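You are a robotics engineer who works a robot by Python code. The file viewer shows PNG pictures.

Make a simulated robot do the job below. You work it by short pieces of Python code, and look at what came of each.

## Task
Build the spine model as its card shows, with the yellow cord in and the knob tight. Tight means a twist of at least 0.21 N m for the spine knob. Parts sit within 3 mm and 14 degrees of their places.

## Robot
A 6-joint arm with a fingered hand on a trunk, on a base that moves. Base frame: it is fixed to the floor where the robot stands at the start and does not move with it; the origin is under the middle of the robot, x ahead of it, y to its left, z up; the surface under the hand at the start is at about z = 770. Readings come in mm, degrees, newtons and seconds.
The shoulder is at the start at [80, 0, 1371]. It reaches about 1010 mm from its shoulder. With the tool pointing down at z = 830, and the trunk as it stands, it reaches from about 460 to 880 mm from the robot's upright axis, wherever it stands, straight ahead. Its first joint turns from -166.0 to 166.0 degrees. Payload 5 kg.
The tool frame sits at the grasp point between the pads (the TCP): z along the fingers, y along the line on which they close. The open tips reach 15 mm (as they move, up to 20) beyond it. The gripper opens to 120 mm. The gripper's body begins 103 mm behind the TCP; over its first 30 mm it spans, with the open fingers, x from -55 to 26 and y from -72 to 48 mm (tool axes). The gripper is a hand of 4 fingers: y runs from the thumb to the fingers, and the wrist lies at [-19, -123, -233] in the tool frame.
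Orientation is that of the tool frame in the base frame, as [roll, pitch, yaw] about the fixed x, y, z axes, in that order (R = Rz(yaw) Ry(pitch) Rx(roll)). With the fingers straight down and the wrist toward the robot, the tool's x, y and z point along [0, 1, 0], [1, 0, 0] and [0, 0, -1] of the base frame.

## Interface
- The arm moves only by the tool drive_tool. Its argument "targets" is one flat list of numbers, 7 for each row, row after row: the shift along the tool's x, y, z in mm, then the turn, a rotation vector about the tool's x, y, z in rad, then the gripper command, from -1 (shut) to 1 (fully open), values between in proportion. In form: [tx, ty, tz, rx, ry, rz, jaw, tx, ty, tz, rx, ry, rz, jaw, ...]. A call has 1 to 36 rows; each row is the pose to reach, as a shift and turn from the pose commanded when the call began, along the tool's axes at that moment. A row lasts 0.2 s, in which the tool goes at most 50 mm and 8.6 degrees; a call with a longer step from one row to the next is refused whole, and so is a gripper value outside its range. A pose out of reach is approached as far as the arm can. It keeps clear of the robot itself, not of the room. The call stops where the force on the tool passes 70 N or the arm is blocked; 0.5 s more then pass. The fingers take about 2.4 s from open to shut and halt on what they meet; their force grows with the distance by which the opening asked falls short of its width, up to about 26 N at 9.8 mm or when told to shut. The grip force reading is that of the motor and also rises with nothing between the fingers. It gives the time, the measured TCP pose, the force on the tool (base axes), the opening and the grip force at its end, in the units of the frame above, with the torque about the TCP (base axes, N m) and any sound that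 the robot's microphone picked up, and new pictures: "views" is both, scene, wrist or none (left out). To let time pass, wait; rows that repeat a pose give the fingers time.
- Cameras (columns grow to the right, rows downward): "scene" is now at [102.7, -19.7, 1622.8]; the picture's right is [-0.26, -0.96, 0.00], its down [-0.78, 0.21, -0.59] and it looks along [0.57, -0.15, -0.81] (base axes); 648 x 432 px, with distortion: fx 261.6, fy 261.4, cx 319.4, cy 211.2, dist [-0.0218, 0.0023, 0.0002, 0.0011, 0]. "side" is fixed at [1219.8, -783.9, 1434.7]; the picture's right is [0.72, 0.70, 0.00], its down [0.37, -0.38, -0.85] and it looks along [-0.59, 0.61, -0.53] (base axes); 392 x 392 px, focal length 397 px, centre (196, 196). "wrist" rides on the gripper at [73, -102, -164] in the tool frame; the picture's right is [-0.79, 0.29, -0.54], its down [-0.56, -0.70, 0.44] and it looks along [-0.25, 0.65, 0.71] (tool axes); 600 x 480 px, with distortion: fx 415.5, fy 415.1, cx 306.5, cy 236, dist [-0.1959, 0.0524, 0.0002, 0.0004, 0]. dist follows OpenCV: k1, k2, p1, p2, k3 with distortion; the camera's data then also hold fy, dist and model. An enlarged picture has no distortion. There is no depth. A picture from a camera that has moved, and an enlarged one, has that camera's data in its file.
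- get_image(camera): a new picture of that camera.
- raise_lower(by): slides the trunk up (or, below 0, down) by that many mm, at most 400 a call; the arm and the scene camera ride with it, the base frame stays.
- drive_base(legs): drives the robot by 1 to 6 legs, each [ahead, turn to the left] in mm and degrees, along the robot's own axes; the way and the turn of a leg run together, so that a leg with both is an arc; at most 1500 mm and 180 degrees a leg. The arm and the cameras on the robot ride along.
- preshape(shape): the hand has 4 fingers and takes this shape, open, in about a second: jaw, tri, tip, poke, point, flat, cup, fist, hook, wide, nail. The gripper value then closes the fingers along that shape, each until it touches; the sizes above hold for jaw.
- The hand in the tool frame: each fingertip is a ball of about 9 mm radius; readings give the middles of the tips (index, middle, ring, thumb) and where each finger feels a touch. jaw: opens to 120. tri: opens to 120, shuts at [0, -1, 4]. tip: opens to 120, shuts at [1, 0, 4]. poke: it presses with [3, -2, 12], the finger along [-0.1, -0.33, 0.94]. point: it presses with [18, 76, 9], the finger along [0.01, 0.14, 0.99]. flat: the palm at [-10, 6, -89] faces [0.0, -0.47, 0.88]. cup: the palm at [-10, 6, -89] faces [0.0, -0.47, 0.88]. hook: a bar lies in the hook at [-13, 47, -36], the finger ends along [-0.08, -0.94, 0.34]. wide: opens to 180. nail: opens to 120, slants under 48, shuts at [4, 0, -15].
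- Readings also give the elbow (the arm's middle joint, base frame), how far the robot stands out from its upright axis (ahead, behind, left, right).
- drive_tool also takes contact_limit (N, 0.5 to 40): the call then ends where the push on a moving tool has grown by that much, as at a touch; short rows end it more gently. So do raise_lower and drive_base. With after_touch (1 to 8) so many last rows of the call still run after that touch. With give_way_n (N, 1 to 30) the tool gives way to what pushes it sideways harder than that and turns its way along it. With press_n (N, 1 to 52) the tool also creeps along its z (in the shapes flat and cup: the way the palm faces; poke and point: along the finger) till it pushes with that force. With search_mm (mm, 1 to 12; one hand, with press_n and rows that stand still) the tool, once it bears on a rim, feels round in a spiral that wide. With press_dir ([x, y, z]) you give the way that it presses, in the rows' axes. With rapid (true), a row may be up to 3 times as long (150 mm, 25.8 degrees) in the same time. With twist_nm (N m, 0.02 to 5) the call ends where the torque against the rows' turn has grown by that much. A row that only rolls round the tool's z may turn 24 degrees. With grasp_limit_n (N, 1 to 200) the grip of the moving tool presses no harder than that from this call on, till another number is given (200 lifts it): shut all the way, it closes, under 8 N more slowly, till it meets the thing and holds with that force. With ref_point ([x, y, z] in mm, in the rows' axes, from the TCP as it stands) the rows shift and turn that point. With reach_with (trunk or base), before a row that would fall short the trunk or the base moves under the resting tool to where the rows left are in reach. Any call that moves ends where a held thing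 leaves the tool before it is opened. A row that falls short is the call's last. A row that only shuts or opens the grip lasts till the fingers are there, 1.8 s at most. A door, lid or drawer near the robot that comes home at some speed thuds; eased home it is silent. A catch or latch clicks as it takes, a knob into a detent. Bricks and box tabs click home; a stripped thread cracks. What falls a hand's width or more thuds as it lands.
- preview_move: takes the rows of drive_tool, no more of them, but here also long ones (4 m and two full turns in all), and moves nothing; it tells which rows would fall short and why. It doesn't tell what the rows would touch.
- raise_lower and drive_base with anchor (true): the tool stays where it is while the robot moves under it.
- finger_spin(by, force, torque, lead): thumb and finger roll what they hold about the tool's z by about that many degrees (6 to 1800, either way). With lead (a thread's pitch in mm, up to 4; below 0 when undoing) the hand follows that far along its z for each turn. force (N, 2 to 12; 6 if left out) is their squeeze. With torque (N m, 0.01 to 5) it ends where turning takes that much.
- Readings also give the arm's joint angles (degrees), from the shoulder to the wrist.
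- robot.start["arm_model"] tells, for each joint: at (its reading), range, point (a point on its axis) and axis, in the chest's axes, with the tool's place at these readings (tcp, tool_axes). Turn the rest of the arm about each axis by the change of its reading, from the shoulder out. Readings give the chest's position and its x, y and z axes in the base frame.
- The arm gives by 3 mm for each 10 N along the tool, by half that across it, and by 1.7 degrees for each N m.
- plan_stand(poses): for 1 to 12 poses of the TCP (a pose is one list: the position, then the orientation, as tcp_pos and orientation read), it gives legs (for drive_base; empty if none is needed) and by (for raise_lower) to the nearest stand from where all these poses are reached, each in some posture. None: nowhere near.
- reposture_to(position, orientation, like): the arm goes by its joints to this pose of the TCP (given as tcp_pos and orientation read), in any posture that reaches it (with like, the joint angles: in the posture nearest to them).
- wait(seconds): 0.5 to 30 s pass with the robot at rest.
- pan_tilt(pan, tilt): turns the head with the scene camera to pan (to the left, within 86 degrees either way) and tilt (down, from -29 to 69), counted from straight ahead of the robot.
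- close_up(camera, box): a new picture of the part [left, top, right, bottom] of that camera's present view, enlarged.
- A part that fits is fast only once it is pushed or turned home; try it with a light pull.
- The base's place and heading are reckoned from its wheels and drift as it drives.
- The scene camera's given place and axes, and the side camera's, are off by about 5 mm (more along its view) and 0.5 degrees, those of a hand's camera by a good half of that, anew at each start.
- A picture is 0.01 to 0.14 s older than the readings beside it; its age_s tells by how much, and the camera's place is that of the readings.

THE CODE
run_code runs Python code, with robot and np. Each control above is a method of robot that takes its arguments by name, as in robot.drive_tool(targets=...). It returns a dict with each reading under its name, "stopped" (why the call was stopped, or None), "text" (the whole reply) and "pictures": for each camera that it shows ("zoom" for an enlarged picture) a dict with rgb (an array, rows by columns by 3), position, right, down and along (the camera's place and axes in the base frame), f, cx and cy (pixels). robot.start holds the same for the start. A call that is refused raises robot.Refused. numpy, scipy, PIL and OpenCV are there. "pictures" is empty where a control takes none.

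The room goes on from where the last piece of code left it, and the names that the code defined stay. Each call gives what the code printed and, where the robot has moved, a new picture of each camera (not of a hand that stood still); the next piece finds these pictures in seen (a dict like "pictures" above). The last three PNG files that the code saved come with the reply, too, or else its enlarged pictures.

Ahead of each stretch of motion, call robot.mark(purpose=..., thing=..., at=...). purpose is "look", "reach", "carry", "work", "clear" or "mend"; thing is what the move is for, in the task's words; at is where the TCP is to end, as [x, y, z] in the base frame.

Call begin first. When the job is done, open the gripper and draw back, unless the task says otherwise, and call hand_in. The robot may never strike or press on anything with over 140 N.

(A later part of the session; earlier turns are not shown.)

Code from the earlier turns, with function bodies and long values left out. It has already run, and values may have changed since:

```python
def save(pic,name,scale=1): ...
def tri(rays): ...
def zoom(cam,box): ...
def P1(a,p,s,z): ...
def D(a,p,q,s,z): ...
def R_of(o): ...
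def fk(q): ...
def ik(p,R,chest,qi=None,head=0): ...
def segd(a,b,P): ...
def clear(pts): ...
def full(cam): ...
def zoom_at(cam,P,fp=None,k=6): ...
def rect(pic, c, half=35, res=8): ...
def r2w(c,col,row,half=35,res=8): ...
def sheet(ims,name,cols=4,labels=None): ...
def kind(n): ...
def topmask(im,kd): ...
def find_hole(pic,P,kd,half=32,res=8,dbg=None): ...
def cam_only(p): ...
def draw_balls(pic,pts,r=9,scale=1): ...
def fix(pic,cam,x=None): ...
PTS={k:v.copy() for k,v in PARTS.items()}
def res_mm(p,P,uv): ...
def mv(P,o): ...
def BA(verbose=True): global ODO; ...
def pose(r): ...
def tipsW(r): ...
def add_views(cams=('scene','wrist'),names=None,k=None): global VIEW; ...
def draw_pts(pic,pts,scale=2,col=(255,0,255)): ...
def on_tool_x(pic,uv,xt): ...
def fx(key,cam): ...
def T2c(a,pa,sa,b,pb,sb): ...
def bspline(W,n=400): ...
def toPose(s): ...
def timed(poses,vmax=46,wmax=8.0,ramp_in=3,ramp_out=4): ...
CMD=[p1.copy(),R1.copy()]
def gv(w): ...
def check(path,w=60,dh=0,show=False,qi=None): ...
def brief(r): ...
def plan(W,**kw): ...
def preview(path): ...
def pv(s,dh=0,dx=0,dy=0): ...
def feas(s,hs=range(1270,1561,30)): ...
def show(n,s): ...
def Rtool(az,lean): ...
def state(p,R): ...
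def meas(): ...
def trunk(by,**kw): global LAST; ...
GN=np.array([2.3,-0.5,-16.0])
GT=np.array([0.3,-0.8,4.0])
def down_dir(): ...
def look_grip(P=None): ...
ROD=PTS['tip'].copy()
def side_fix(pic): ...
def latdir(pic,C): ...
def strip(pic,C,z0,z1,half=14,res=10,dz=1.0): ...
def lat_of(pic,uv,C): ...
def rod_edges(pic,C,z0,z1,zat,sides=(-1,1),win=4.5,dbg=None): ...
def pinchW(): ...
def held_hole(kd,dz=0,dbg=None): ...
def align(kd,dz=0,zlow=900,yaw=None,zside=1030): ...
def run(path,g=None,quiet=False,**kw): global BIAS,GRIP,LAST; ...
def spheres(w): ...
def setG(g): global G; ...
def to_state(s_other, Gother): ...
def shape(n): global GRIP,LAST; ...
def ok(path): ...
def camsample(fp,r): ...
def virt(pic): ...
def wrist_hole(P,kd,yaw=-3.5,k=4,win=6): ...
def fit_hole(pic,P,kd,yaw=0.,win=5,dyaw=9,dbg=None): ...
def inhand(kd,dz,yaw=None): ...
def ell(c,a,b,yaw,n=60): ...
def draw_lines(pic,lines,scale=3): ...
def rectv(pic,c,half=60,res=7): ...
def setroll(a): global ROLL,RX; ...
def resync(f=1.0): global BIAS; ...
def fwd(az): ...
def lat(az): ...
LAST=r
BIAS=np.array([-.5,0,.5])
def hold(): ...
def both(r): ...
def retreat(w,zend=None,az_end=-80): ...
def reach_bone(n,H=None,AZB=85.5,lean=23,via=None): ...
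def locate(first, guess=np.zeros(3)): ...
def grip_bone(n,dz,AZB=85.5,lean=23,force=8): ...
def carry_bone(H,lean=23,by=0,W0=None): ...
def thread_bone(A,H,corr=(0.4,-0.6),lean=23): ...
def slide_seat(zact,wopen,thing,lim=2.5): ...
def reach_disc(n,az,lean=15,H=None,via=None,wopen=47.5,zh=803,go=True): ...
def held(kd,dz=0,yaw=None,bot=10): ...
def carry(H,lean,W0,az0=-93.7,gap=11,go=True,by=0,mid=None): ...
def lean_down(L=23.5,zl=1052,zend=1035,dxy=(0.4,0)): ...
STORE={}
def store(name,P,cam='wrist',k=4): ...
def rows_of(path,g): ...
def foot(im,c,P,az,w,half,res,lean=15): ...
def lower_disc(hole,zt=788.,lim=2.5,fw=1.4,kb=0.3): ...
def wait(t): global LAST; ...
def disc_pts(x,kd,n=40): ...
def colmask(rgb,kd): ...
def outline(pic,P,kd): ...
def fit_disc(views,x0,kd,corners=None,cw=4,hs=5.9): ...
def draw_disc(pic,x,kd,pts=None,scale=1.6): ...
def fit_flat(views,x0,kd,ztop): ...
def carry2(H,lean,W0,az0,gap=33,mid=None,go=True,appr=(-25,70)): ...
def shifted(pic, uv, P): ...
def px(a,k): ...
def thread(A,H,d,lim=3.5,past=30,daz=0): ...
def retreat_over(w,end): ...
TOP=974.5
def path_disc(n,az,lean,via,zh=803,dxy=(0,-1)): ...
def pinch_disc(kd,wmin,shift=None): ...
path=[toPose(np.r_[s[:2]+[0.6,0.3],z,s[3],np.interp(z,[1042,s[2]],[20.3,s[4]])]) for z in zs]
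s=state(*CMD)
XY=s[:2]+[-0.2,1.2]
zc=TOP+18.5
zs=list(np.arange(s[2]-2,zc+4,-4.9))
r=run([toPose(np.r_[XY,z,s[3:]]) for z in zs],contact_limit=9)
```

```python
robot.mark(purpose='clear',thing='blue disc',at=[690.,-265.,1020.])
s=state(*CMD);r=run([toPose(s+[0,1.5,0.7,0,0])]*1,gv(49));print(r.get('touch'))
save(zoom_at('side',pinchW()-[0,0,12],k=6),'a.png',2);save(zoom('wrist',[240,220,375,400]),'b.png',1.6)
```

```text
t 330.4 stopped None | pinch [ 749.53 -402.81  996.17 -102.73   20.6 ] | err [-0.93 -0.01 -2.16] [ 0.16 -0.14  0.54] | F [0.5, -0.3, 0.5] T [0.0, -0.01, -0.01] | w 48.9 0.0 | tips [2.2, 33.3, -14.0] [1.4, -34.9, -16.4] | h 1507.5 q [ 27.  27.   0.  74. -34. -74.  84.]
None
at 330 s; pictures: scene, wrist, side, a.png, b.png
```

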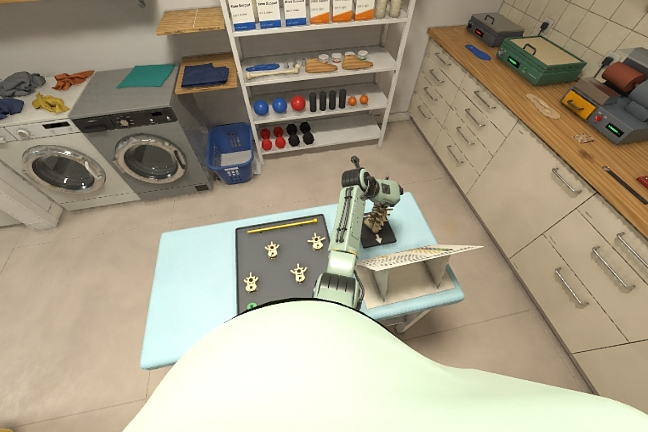

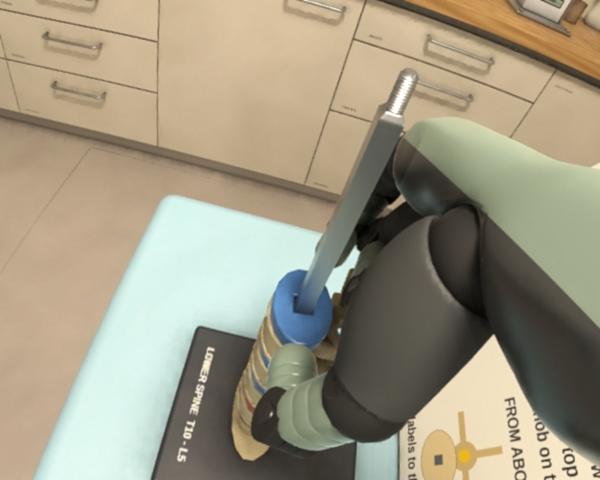

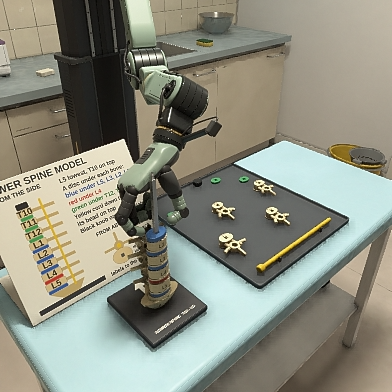

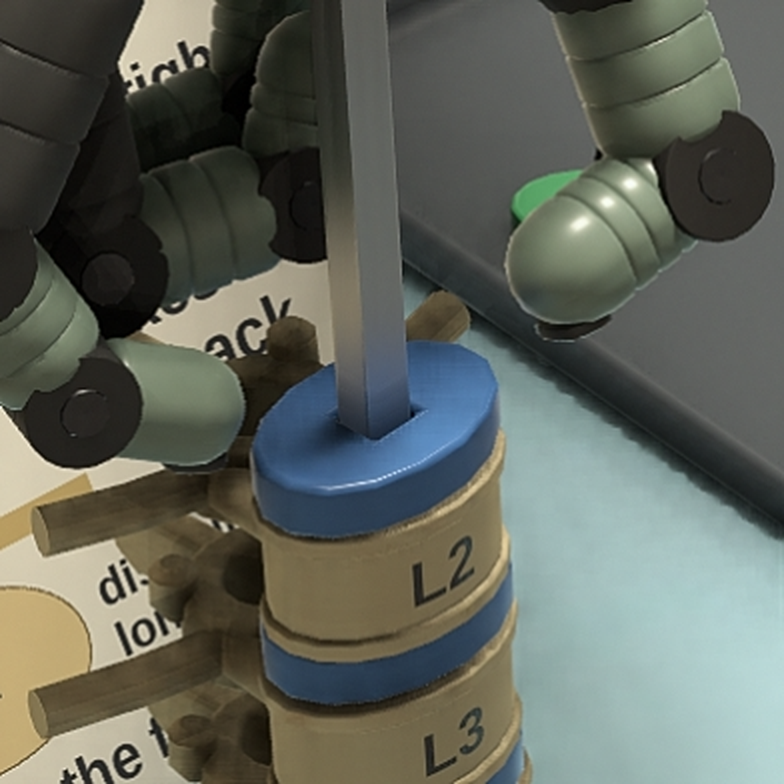

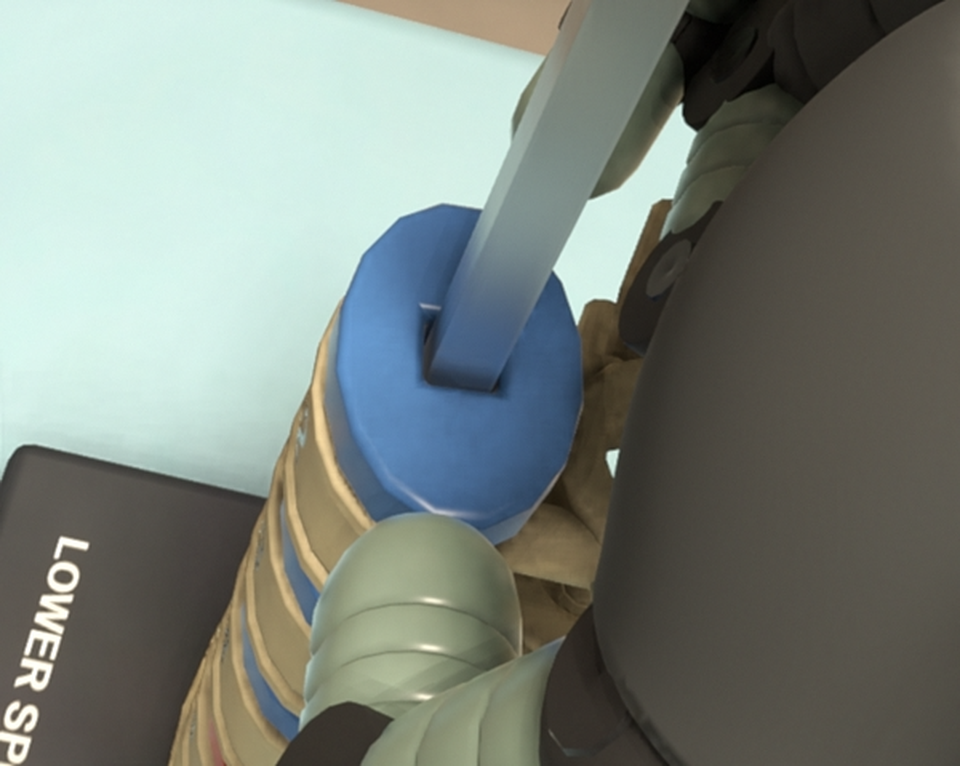

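```python
TOP=984.5
zw=virt(zoom('wrist',[240,220,375,400]));zs_=side_fix(zoom_at('side',np.r_[ROD[:2],TOP],k=6))
sheet([rectv(zw,np.r_[ROD[:2],TOP+2],half=35,res=8),rectv(zs_,np.r_[ROD[:2],TOP],half=35,res=8)],'a.png',2)
setG(GT)
for lean in (15,17,19,21,23):
    print(lean,end=' ');T=check([toPose(np.array([752,-405.5,z,-93.7,lean])) for z in (1040,1020,998)],w=40)
for az,lean in ((85.5,19),(82,19),(85.5,17),(85.5,23)): print(az,lean,feas([711,-143,791,az,lean],hs=range(1290,1440,20)))
setG(GN)
```

```text
15 rows 3 ikerr 0.0 j4min 77 j6min -82 armaxis-card 173 hand-card 201 hand-rod 2 lowest 987
17 rows 3 ikerr 0.0 j4min 79 j6min -81 armaxis-card 169 hand-card 199 hand-rod 4 lowest 987
19 rows 3 ikerr 0.0 j4min 80 j6min -79 armaxis-card 166 hand-card 197 hand-rod 5 lowest 987
21 rows 3 ikerr 0.0 j4min 81 j6min -78 armaxis-card 163 hand-card 194 hand-rod 6 lowest 987
23 rows 3 ikerr 0.0 j4min 82 j6min -76 armaxis-card 159 hand-card 190 hand-rod 7 lowest 987
85.5 19 [(1310, -113, 381, 117), (1330, -108, 389, 128)]
82 19 [(1310, -112, 373, 111), (1330, -108, 378, 118), (1350, -103, 389, 135)]
85.5 17 [(1330, -110, 377, 119), (1350, -105, 385, 133)]
85.5 23 [(1310, -107, 410, 142)]
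at 330 s; pictures: a.png
```

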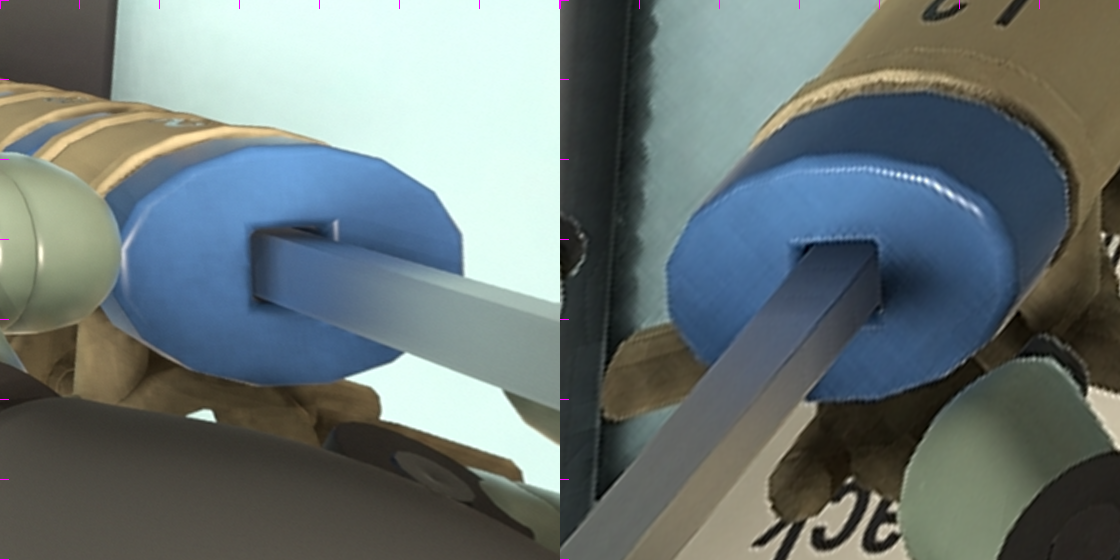

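```python
retreat(50,zend=1015,az_end=-70)
shape('tip');brief(LAST)
o,dz=reach_bone('L1',H=1340,AZB=83,lean=19,via=[675,-150,985,5,14])
sh=locate('L1',np.array([1,-2,-dz]));look_grip()
```

```text
rows 9 ikerr 0.0 j4min 76 j6min -81 armaxis-card 170 hand-card 127 hand-rod 7 lowest 997
t 332.9 stopped None | pinch [ 682.2  -262.94 1012.39  -69.5    20.2 ] | err [-2.75  2.11 -2.6 ] [ 0.07 -0.19  0.5 ] | F [-1.4, -0.4, 0.5] T [0.0, -0.02, 0.02] | w 48.9 0.1 | tips [2.2, 33.3, -14.0] [1.4, -34.9, -16.4] | h 1507.5 q [ 26.   5.   0. 108. -14. -73.  50.]
t 333.8 stopped None | pinch [ 687.14 -261.59  993.03  -69.63   20.3 ] | err [-0.74  0.35 -0.27] [-0.03 -0.2   0.07] | F [0.3, 0.3, 0.2] T [-0.03, -0.02, -0.01] | w 111.1 0.2 | tips [0.1, 65.0, 4.2] [0.8, -67.9, 3.0] | h 1507.5 q [ 26.   5.   0. 108. -14. -73.  50.]
rows 23 ikerr 0.0 j4min 34 j6min -111 armaxis-card 146 hand-card 118 hand-rod 72 lowest 967
t 339.5 stopped None | pinch [ 712.16 -144.17  979.38   83.34   18.7 ] | err [-0.66 -1.79  0.89] [ 0.15 -0.32  0.34] | F [0.4, -0.1, -0.3] T [0.01, -0.02, -0.04] | w 58.1 0.0 | tips [0.3, 37.4, 4.8] [0.1, -39.6, 4.6] | h 1507.5 q [  25.   49.    0.   35.   34. -111.  -97.]
t 342.2 stopped None | pinch [ 712.67 -143.86  812.58   83.1    18.6 ] | err [-0.16 -1.49  0.29] [ 0.23 -0.43  0.1 ] | F [1.2, -0.3, -1.2] T [-0.03, 0.0, 0.03] | w 58.1 0.0 | tips [0.3, 37.4, 4.8] [0.1, -39.6, 4.6] | h 1341.3 q [  25.   49.    0.   35.   34. -111.  -97.]
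hole [ 712.7  -143.6   800.55] -4.2 [9.2 9.2] dz 0.41496224348384203
shift [ 2.48 -0.76 -2.18] {'L1': np.float64(0.3), 'T10': np.float64(0.3), 'T11': np.float64(0.4)}
at 342 s; pictures: scene, wrist, side, c.png, a.png, b.png
```

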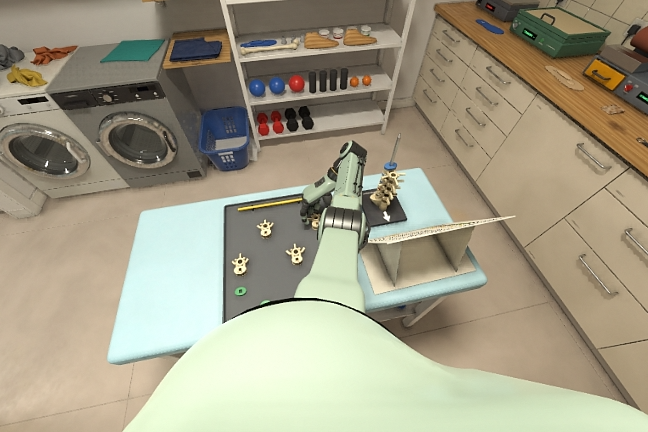

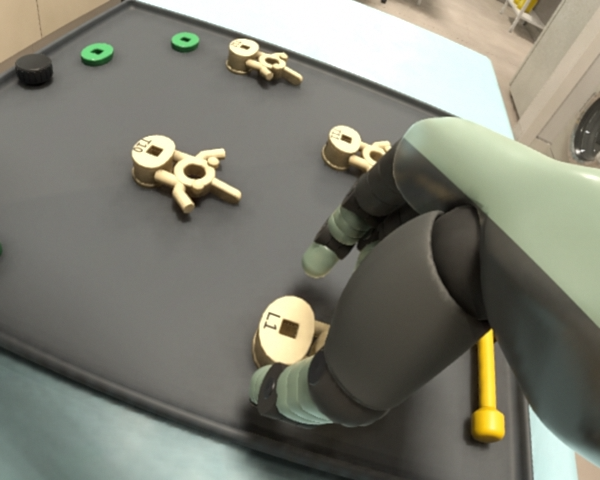

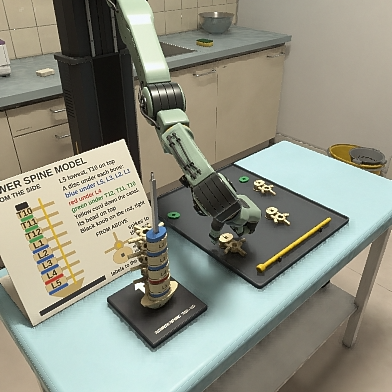

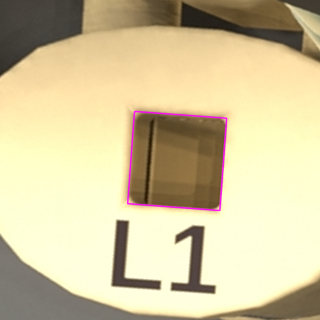

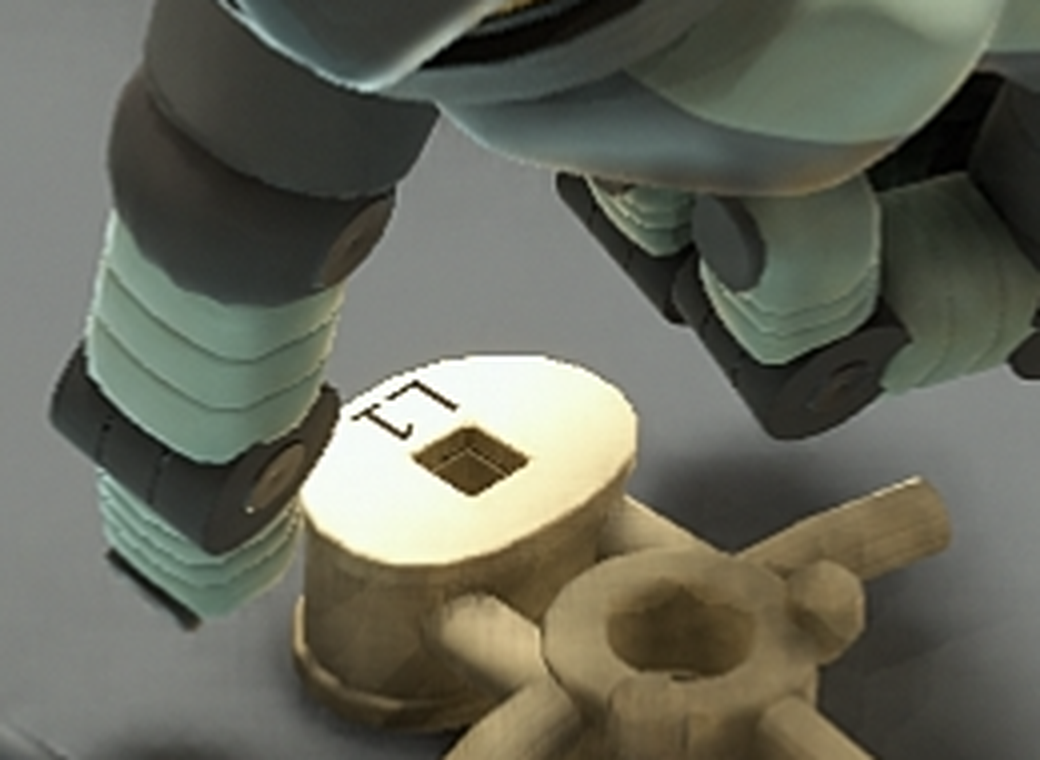

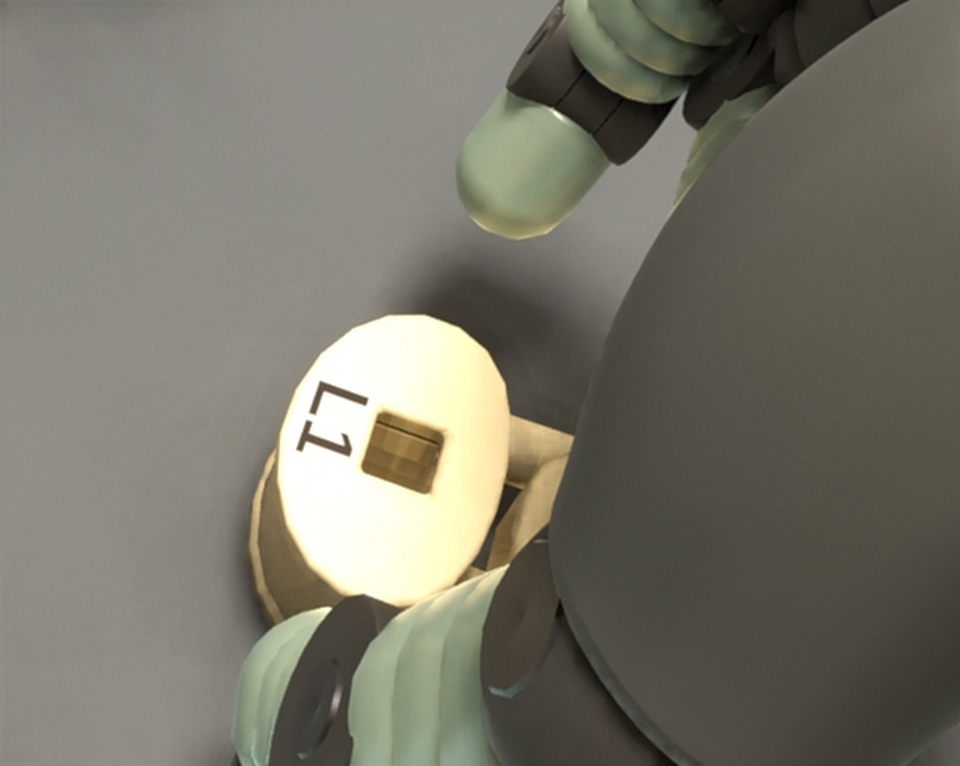

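```python
store('bead_wC',np.array([837,-165,795.]),k=5);store('crad1_wC',np.array([841,-110,792.]),k=5);STORE['shiftC']=sh.copy()
H=grip_bone('L1',1.5,AZB=83,lean=19);H['kd']='bone';print(H);look_grip()
setG(GN)
for n,az,lean in (('g2',90,3),('g2',-88,2),('g2',-93.5,2),('g2',176.5,2),('g1',-30,3),('g1',131.5,3),('g1',150,3),('g3',-3.5,3),('g3',176.5,3)): show(n,np.r_[PTS[n][:2],787,az,lean])
setG(GT)
for n in ('T12','T11','T10'): show(n,np.r_[PTS[n][:2],790,85.5,11]);show(n+' hover',np.r_[PTS[n][:2],812,85.5,11])
```

```text
t 343.6 stopped None | pinch [ 715.17 -142.46  789.28   83.1    18.6 ] | err [ 1.24  0.17 -0.51] [ 0.23 -0.43  0.1 ] | F [-0.5, -0.3, 0.9] T [-0.02, 0.02, -0.03] | w 58.2 0.0 | tips [0.3, 37.4, 4.8] [0.1, -39.6, 4.6] | h 1341.2 q [  25.   53.    0.   23.   32. -104. -102.]
t 345.1 stopped None | pinch [ 715.07 -142.56  788.98   83.1    18.6 ] | err [ 1.14  0.07 -0.81] [ 0.23 -0.43  0.1 ] | F [-0.5, 0.2, 0.2] T [-0.03, -0.01, 0.0] | w 35.6 3.5 | tips [-0.7, 24.7, 5.0] [0.1, -30.4, 4.3] | h 1341.2 q [  25.   52.    0.   24.   32. -104. -102.]
[[2.4, 18.0, 5.0], None, None, [-0.1, -23.5, 5.1]]
in hand: forward 1.15 toward index -1.02 yaw 4.1 [9.3 9.3]
{'top': np.float64(9.662632783329514), 'bot': 13.299999999999955, 'f': np.float64(1.1499844209918755), 'l': np.float64(-1.019931687579285), 'yaw': np.float64(4.114947718326064), 'kd': 'bone'}
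g2 [90.  3.] ((1330, -112, 70, 211), (1540, -84, 87, 211))
g2 [-88.   2.] ((1450, -111, 74, 368), (1540, -97, 93, 376))
g2 [-93.5   2. ] ((1450, -113, 83, 367), (1540, -99, 102, 375))
g2 [176.5   2. ] ((1540, -107, 201, 319), (1540, -107, 201, 319))
g1 [-30.   3.] ((1540, -33, 11, 159), (1540, -33, 11, 159))
g1 [131.5   3. ] ((1510, -107, 248, 104), (1540, -99, 271, 111))
g1 [150.   3.] ((1510, -109, 255, 134), (1540, -100, 279, 141))
g3 [-3.5  3. ] ((1270, -84, 29, 356), (1540, -41, 31, 357))
g3 [176.5   3. ] ((1480, -112, 263, 343), (1540, -93, 317, 385))
T12 [85.5 11. ] ((1300, -111, 223, 262), (1540, -79, 244, 268))
T12 hover [85.5 11. ] ((1330, -111, 221, 261), (1540, -83, 232, 269))
T11 [85.5 11. ] ((1300, -110, 333, 204), (1450, -86, 361, 230))
T11 hover [85.5 11. ] ((1300, -112, 335, 205), (1480, -84, 369, 246))
T10 [85.5 11. ] ((1420, -110, 219, 133), (1540, -90, 256, 146))
T10 hover [85.5 11. ] ((1420, -113, 218, 136), (1540, -95, 243, 149))
at 345 s; pictures: scene, wrist, side, a.png, b.png
```

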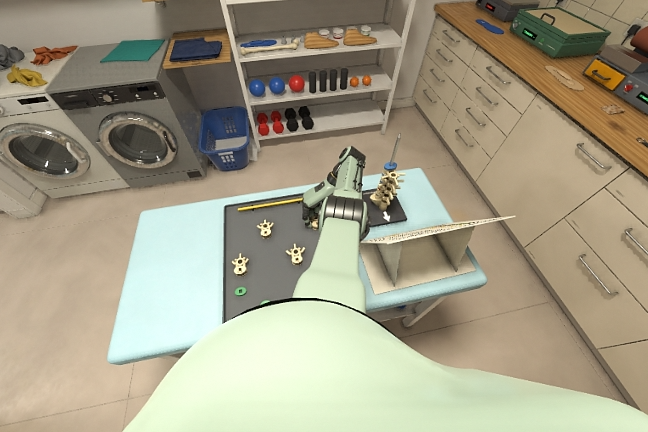

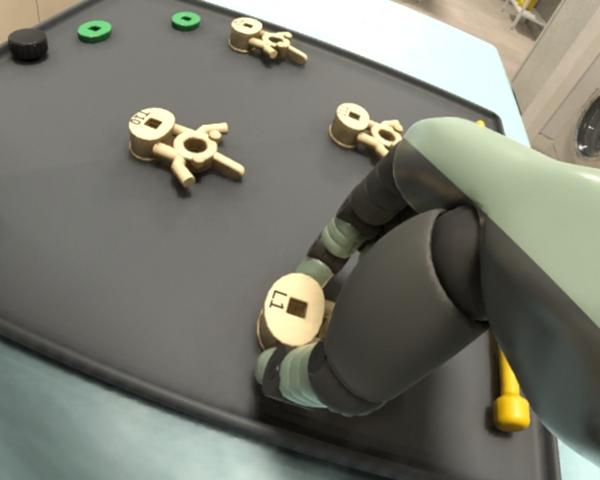

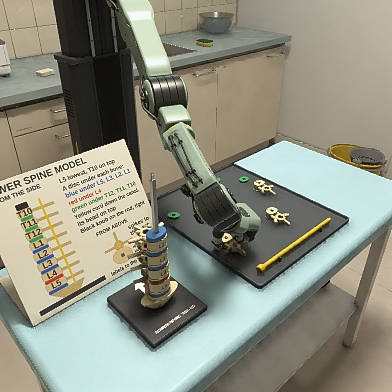

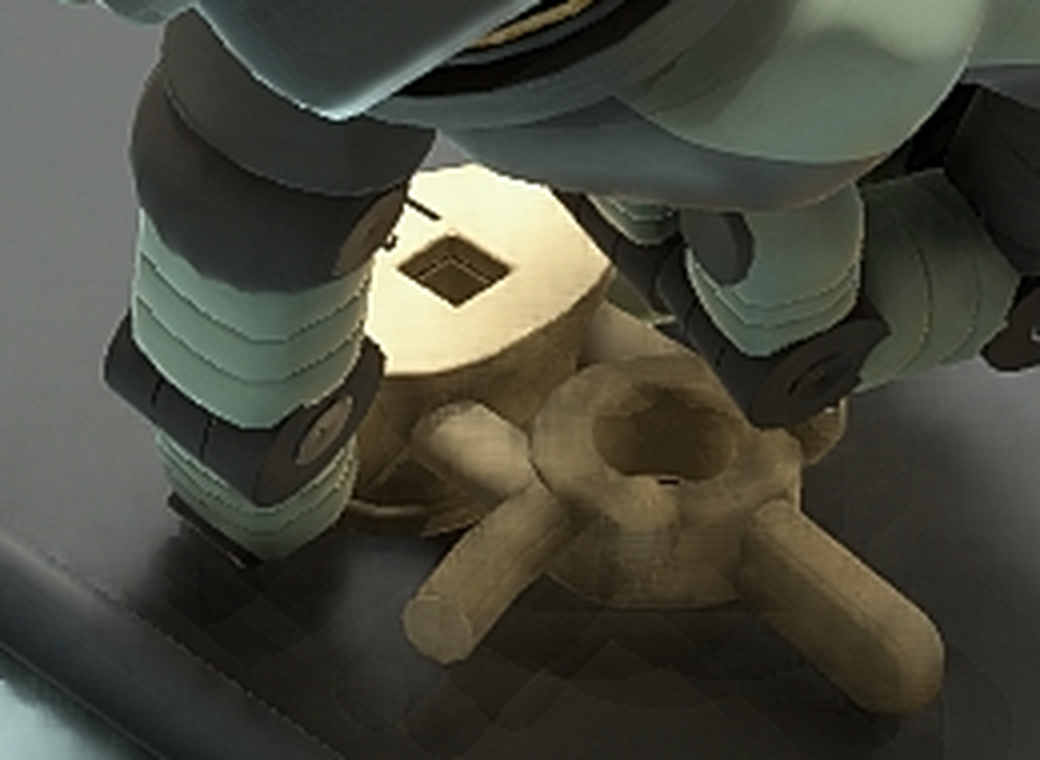

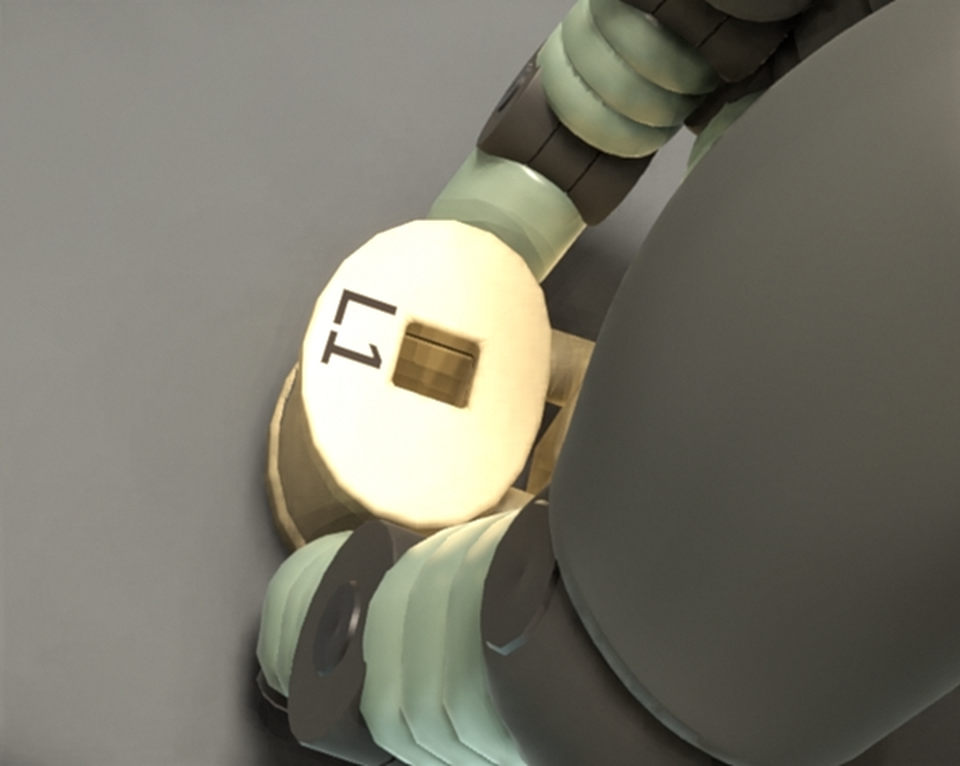

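```python
r=run(hold(),-1,grasp_limit_n=8);print(r.get('touch'))
r=trunk(108);print(r.get('touch'));assert both(r)
H=held('bone',H['top'],yaw=-3,bot=13.);print(H);look_grip()
```

```text
t 345.5 stopped None | pinch [ 715.07 -142.36  788.88   83.1    18.6 ] | err [ 1.14  0.27 -0.91] [ 0.23 -0.43  0.1 ] | F [-0.1, -0.5, 0.8] T [-0.01, -0.03, 0.0] | w 36.9 3.8 | tips [-0.5, 26.0, 4.5] [-0.7, -30.7, 2.8] | h 1341.2 q [  25.   52.    0.   24.   32. -104. -102.]
[[2.2, 19.1, 5.1], None, None, [-0.3, -23.1, 4.3]]
t 347.3 stopped None | pinch [ 714.37 -143.76  897.48   83.1    18.6 ] | err [ 0.44 -1.13 -0.61] [ 0.23 -0.43  0.1 ] | F [-0.4, -0.4, -0.5] T [0.01, 0.0, -0.02] | w 36.9 3.7 | tips [-0.5, 26.0, 4.5] [-0.7, -30.7, 2.8] | h 1449.5 q [  25.   52.    0.   24.   32. -104. -102.]
[[2.5, 20.2, 4.8], None, None, [-0.5, -22.5, 4.3]]
in hand: forward 0.39 toward index -0.76 yaw 4.2 [9.2 9.2]
{'kd': 'bone', 'top': np.float64(9.662632783329514), 'bot': 13.0, 'f': np.float64(0.3866997041537635), 'l': np.float64(-0.7611670179445817), 'yaw': np.float64(4.192526140836975)}
at 347 s; pictures: scene, wrist, side, a.png, b.png
```

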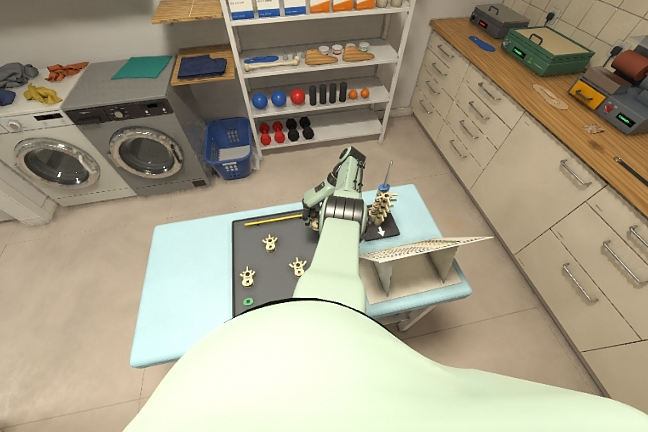

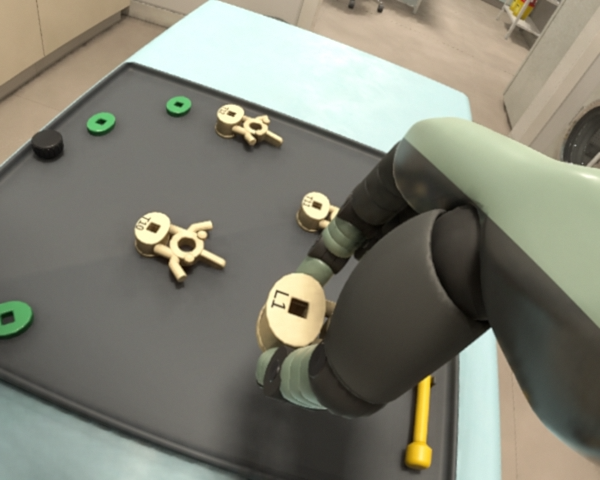

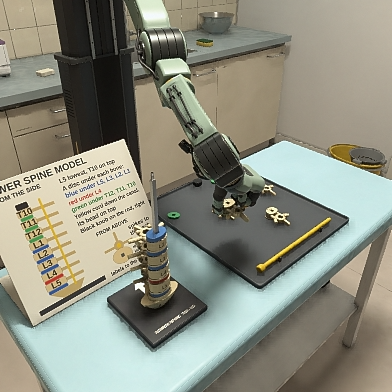

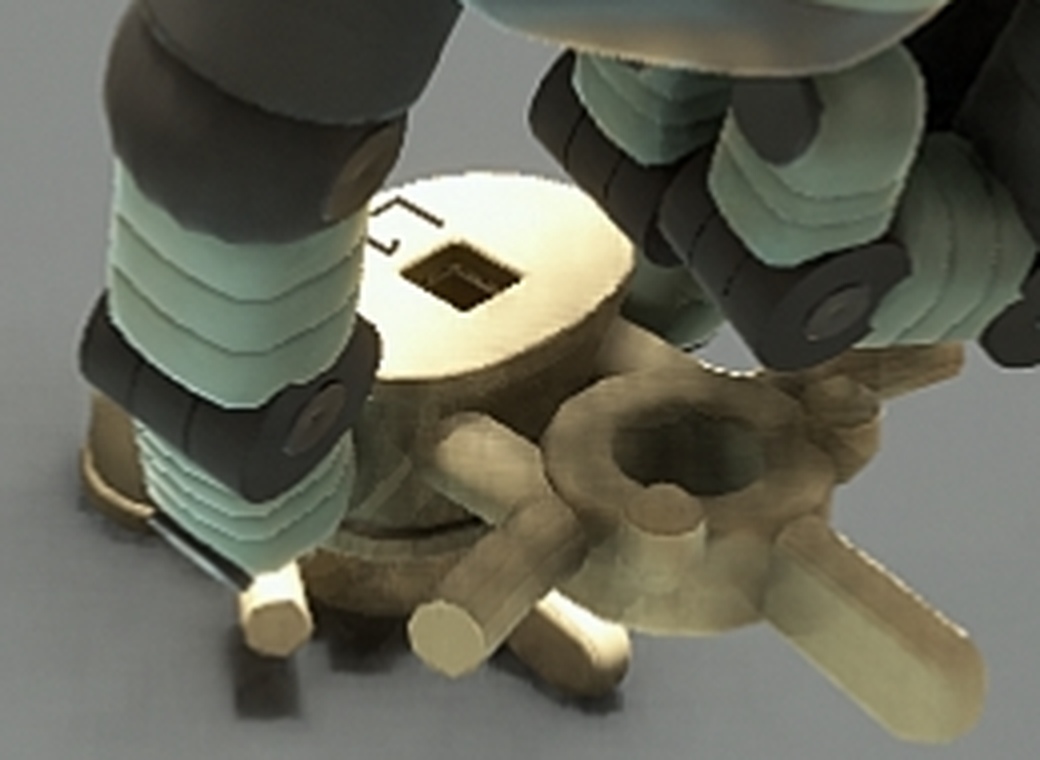

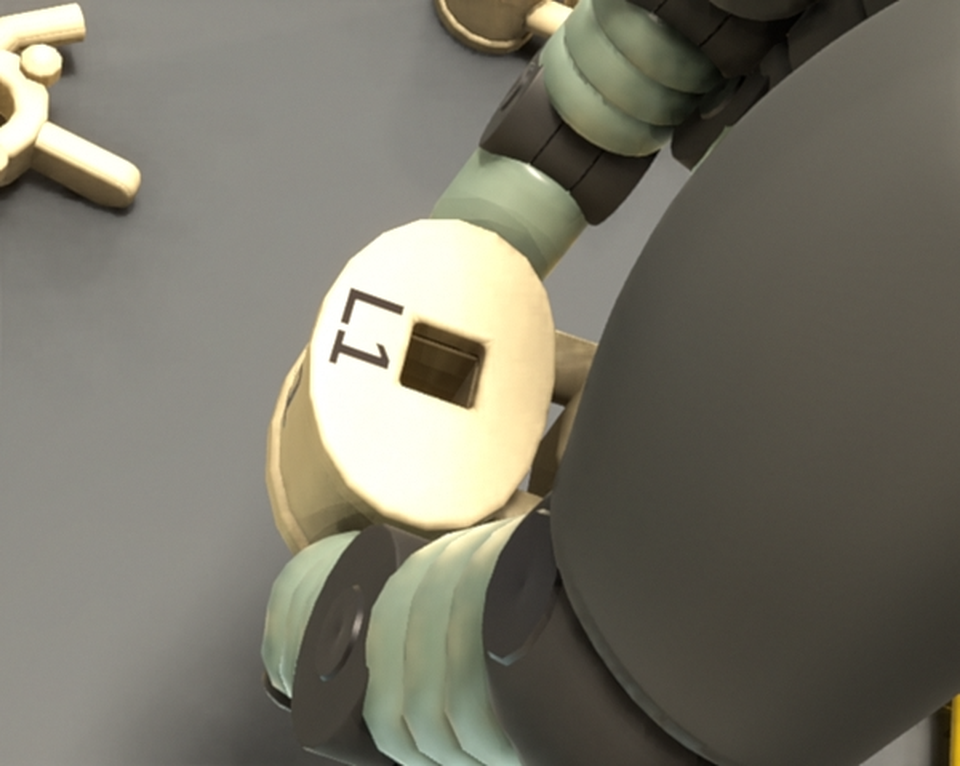

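```python
r=run(hold(),-1,grasp_limit_n=10);print(r.get('touch'));print(r['text'][-500:])
H2=held('bone',H['top'],yaw=-3,bot=13.)
```

```text
t 347.9 stopped None | pinch [ 714.26 -143.66  897.68   83.1    18.7 ] | err [ 0.34 -1.03 -0.41] [ 0.25 -0.33  0.1 ] | F [-0.5, -0.3, -0.1] T [0.0, 0.03, 0.02] | w 37.5 5.2 | tips [0.6, 25.6, 5.0] [-0.7, -30.7, 2.8] | h 1449.5 q [  25.   52.    0.   24.   32. -104. -102.]
[[1.7, 19.0, 4.8], None, None, [-0.3, -22.5, 3.3]]
, [-0.7, -30.7, 2.8]]
touch: [[1.7, 19.0, 4.8], -, -, [-0.3, -22.5, 3.3]]
joint angles: [25.0, 52.4, 0.0, 23.6, 32.4, -104.2, -101.7]
elbow: [501.0, -148.4, 1228.8]
joints allow a turn about the tool's z of: [190.0, 0.0]
trunk travel left (down, up): [-727.0, 113.0]
robot x, y, heading: [108.5, 0.9, -0.1]
stands out: [743.0, 296.0, 338.0, 345.0]
chest position: [108.1, -0.0, 1449.5]
chest axes: [[1.0, -0.0017, -0.0002], [0.0017, 1.0, 0.0001], [0.0002, -0.0001, 1.0]]
head pan, tilt: [-15.3, 54.0]
in hand: forward 0.55 toward index -0.45 yaw 4.2 [9.2 9.3]
at 348 s; pictures: scene, wrist, side, 1054_zoom.png
```

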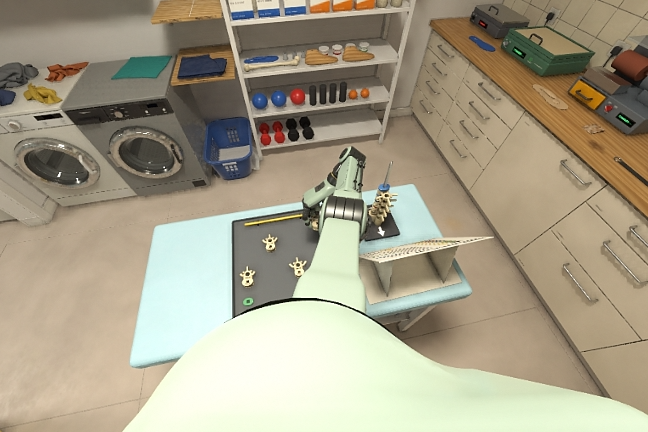

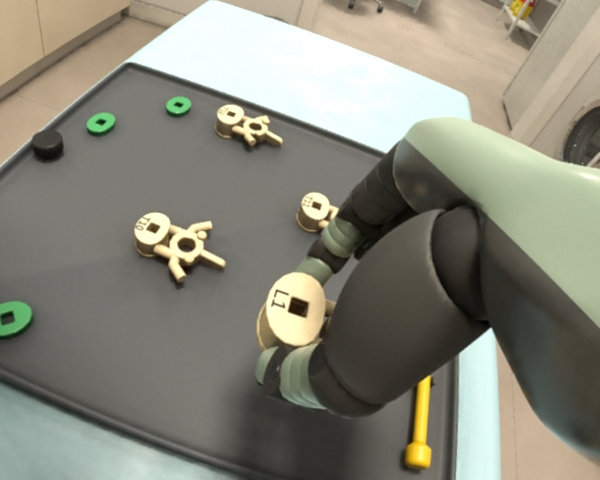

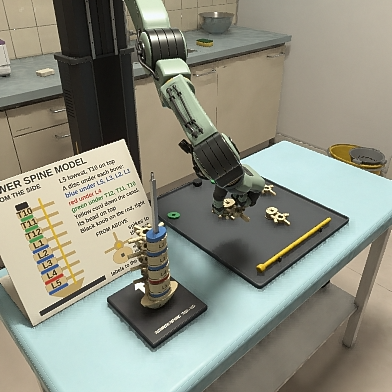

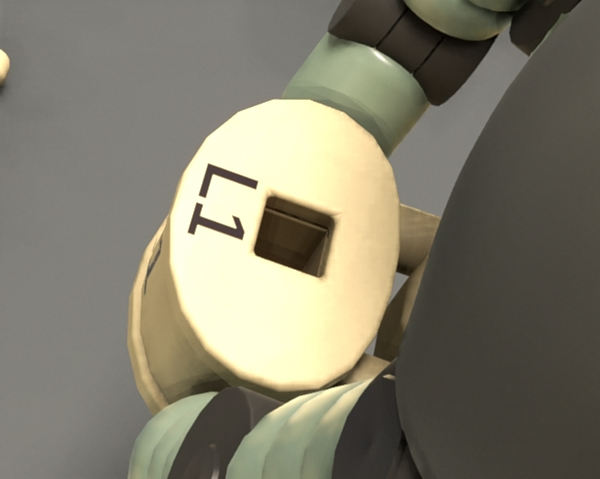

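```python
H=H2;H['f']+=1.0
A=carry(H,17.5,[[-15,0,25,-25,-1]],mid=[[685,-120,1080,5,17],[705,-235,1175,-62,17.5]])
save(zoom_at('side',pinchW()-[0,0,10],k=6),'a.png',2.4);save(zoom('wrist',[240,220,375,400]),'b.png',1.6)
```

```text
rows 29 ikerr 0.0 j4min 30 j6min -112 armaxis-card 124 hand-card 154 hand-rod 26 lowest 889
t 354.2 stopped None | pinch [ 750.78 -406.73 1136.06  -97.77   17.6 ] | err [-0.73 -1.1  -0.52] [ 0.08 -0.11  0.12] | F [0.4, -0.6, 0.0] T [-0.01, -0.03, 0.03] | w 37.0 4.3 | tips [0.5, 24.4, 4.8] [-0.7, -30.7, 2.8] | h 1449.5 q [  28.   38.    0.   94.  -31. -100.   61.]
in hand: forward 0.38 toward index -0.98 yaw 5.1 [9.3 9.3]
hole [ 750.41 -405.46 1145.42] resid 0.46 rel pinch [-0.37  1.27  9.37] yaw w/s -3.0 -2.0 size [9.2 9.2] [9.2 9.1]
rod wrist [-1.03 -0.5  -0.  ] side [0.4 0.1 0. ] | hole-rod [-1.53 -0.12]  by triangulation [-0.95  0.04]  by reading [-0.57 -1.23]
at 354 s; pictures: scene, wrist, side, c.png, a.png, b.png
```

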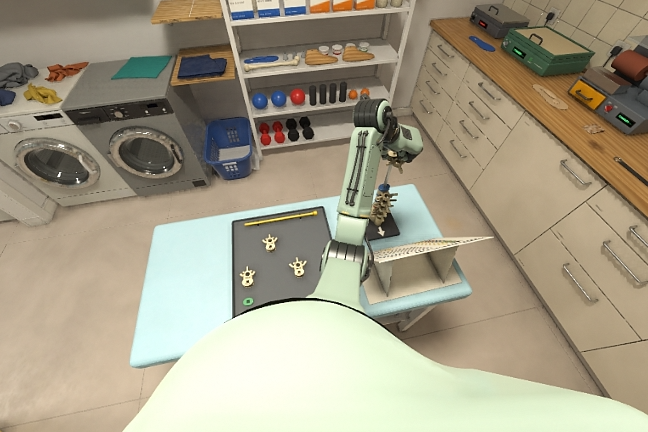

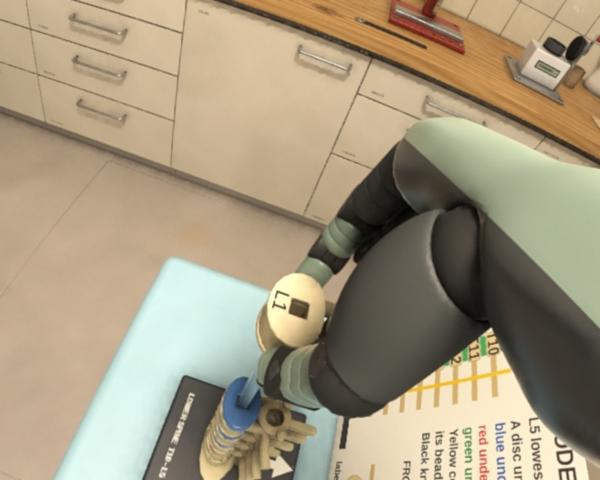

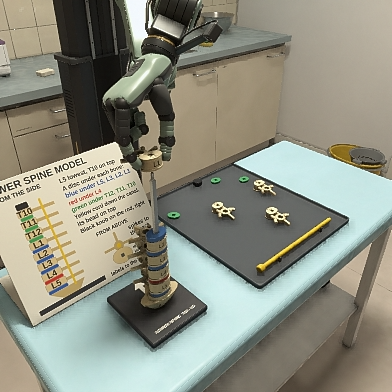

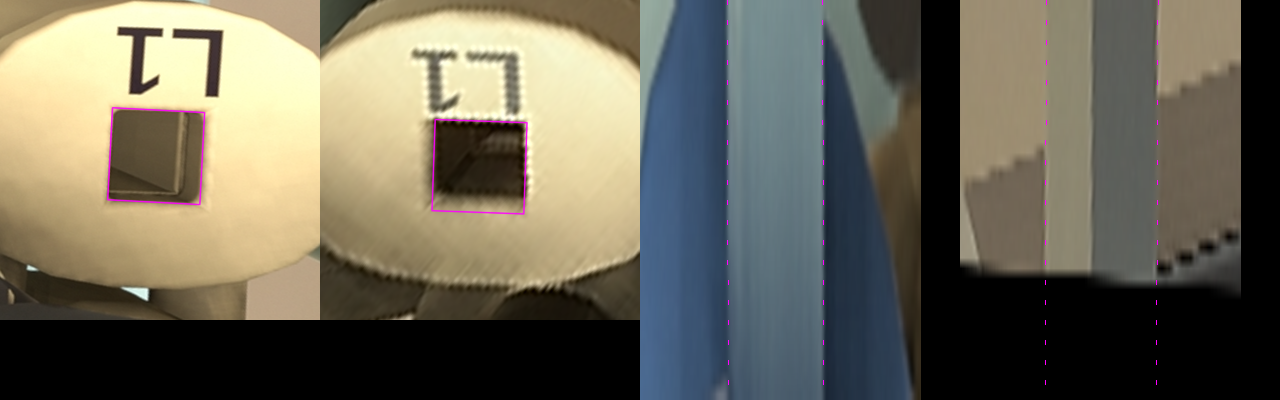

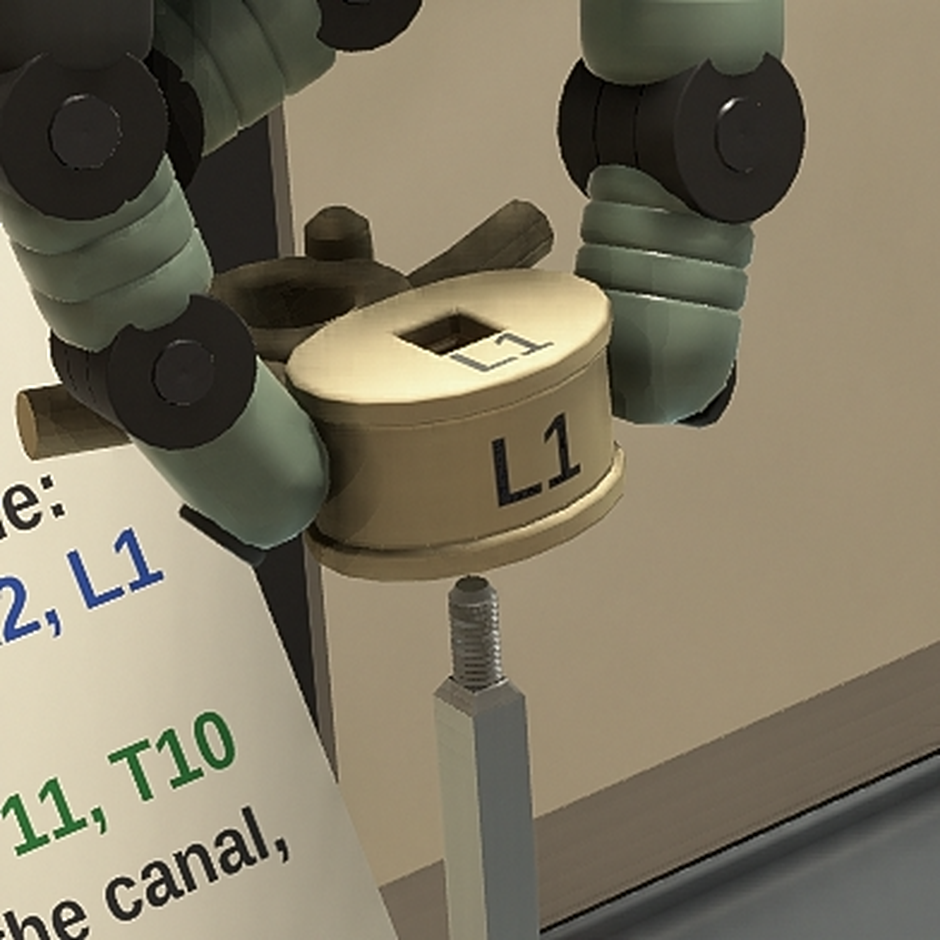

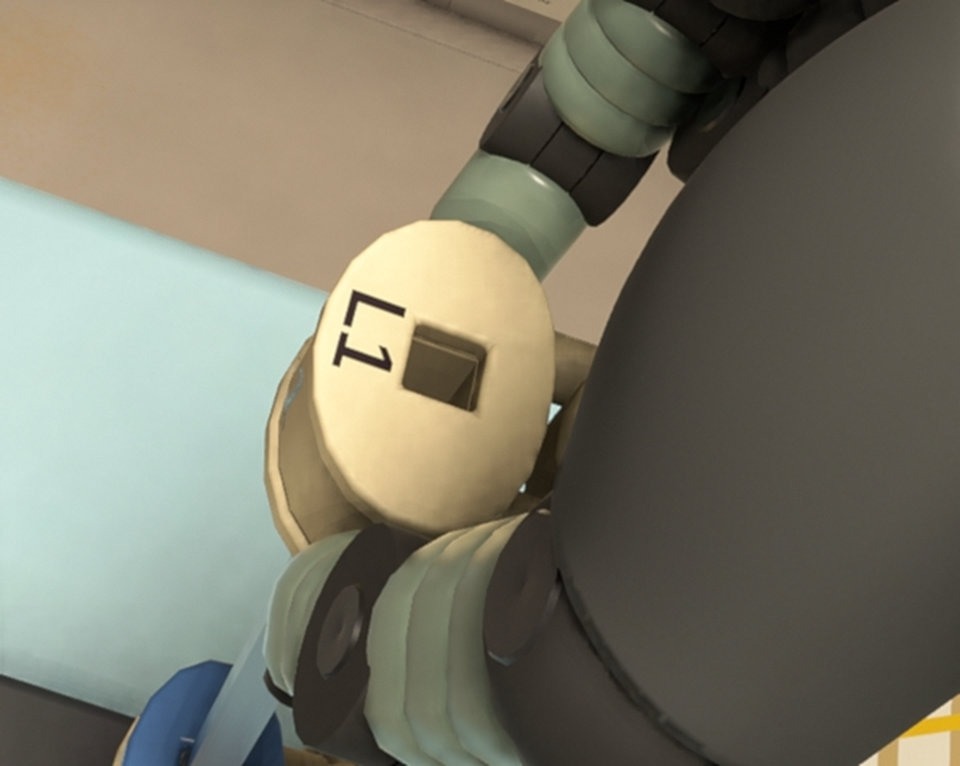

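```python
r=thread(A,H,np.array([0.3,0.0]),lim=4.5,past=39,daz=-0.7);look_grip()
```

```text
t 357.6 stopped None | pinch [ 752.08 -406.34 1085.85  -98.37   17.5 ] | err [ 0.28 -0.72 -1.26] [ 0.09 -0.01  0.22] | F [-0.2, -0.3, -0.4] T [0.03, 0.0, -0.02] | w 37.3 4.5 | tips [-0.2, 25.9, 5.3] [-0.7, -30.7, 2.8] | h 1449.5 q [ 28.  34.   0.  91. -31. -95.  65.]
[[0.3, 18.9, 5.0], None, None, [-0.8, -21.7, 2.6]]
in hand: forward 0.63 toward index -0.79 yaw 5.4 [9.  9.4]
at 358 s; pictures: scene, wrist, side, a.png, b.png
```

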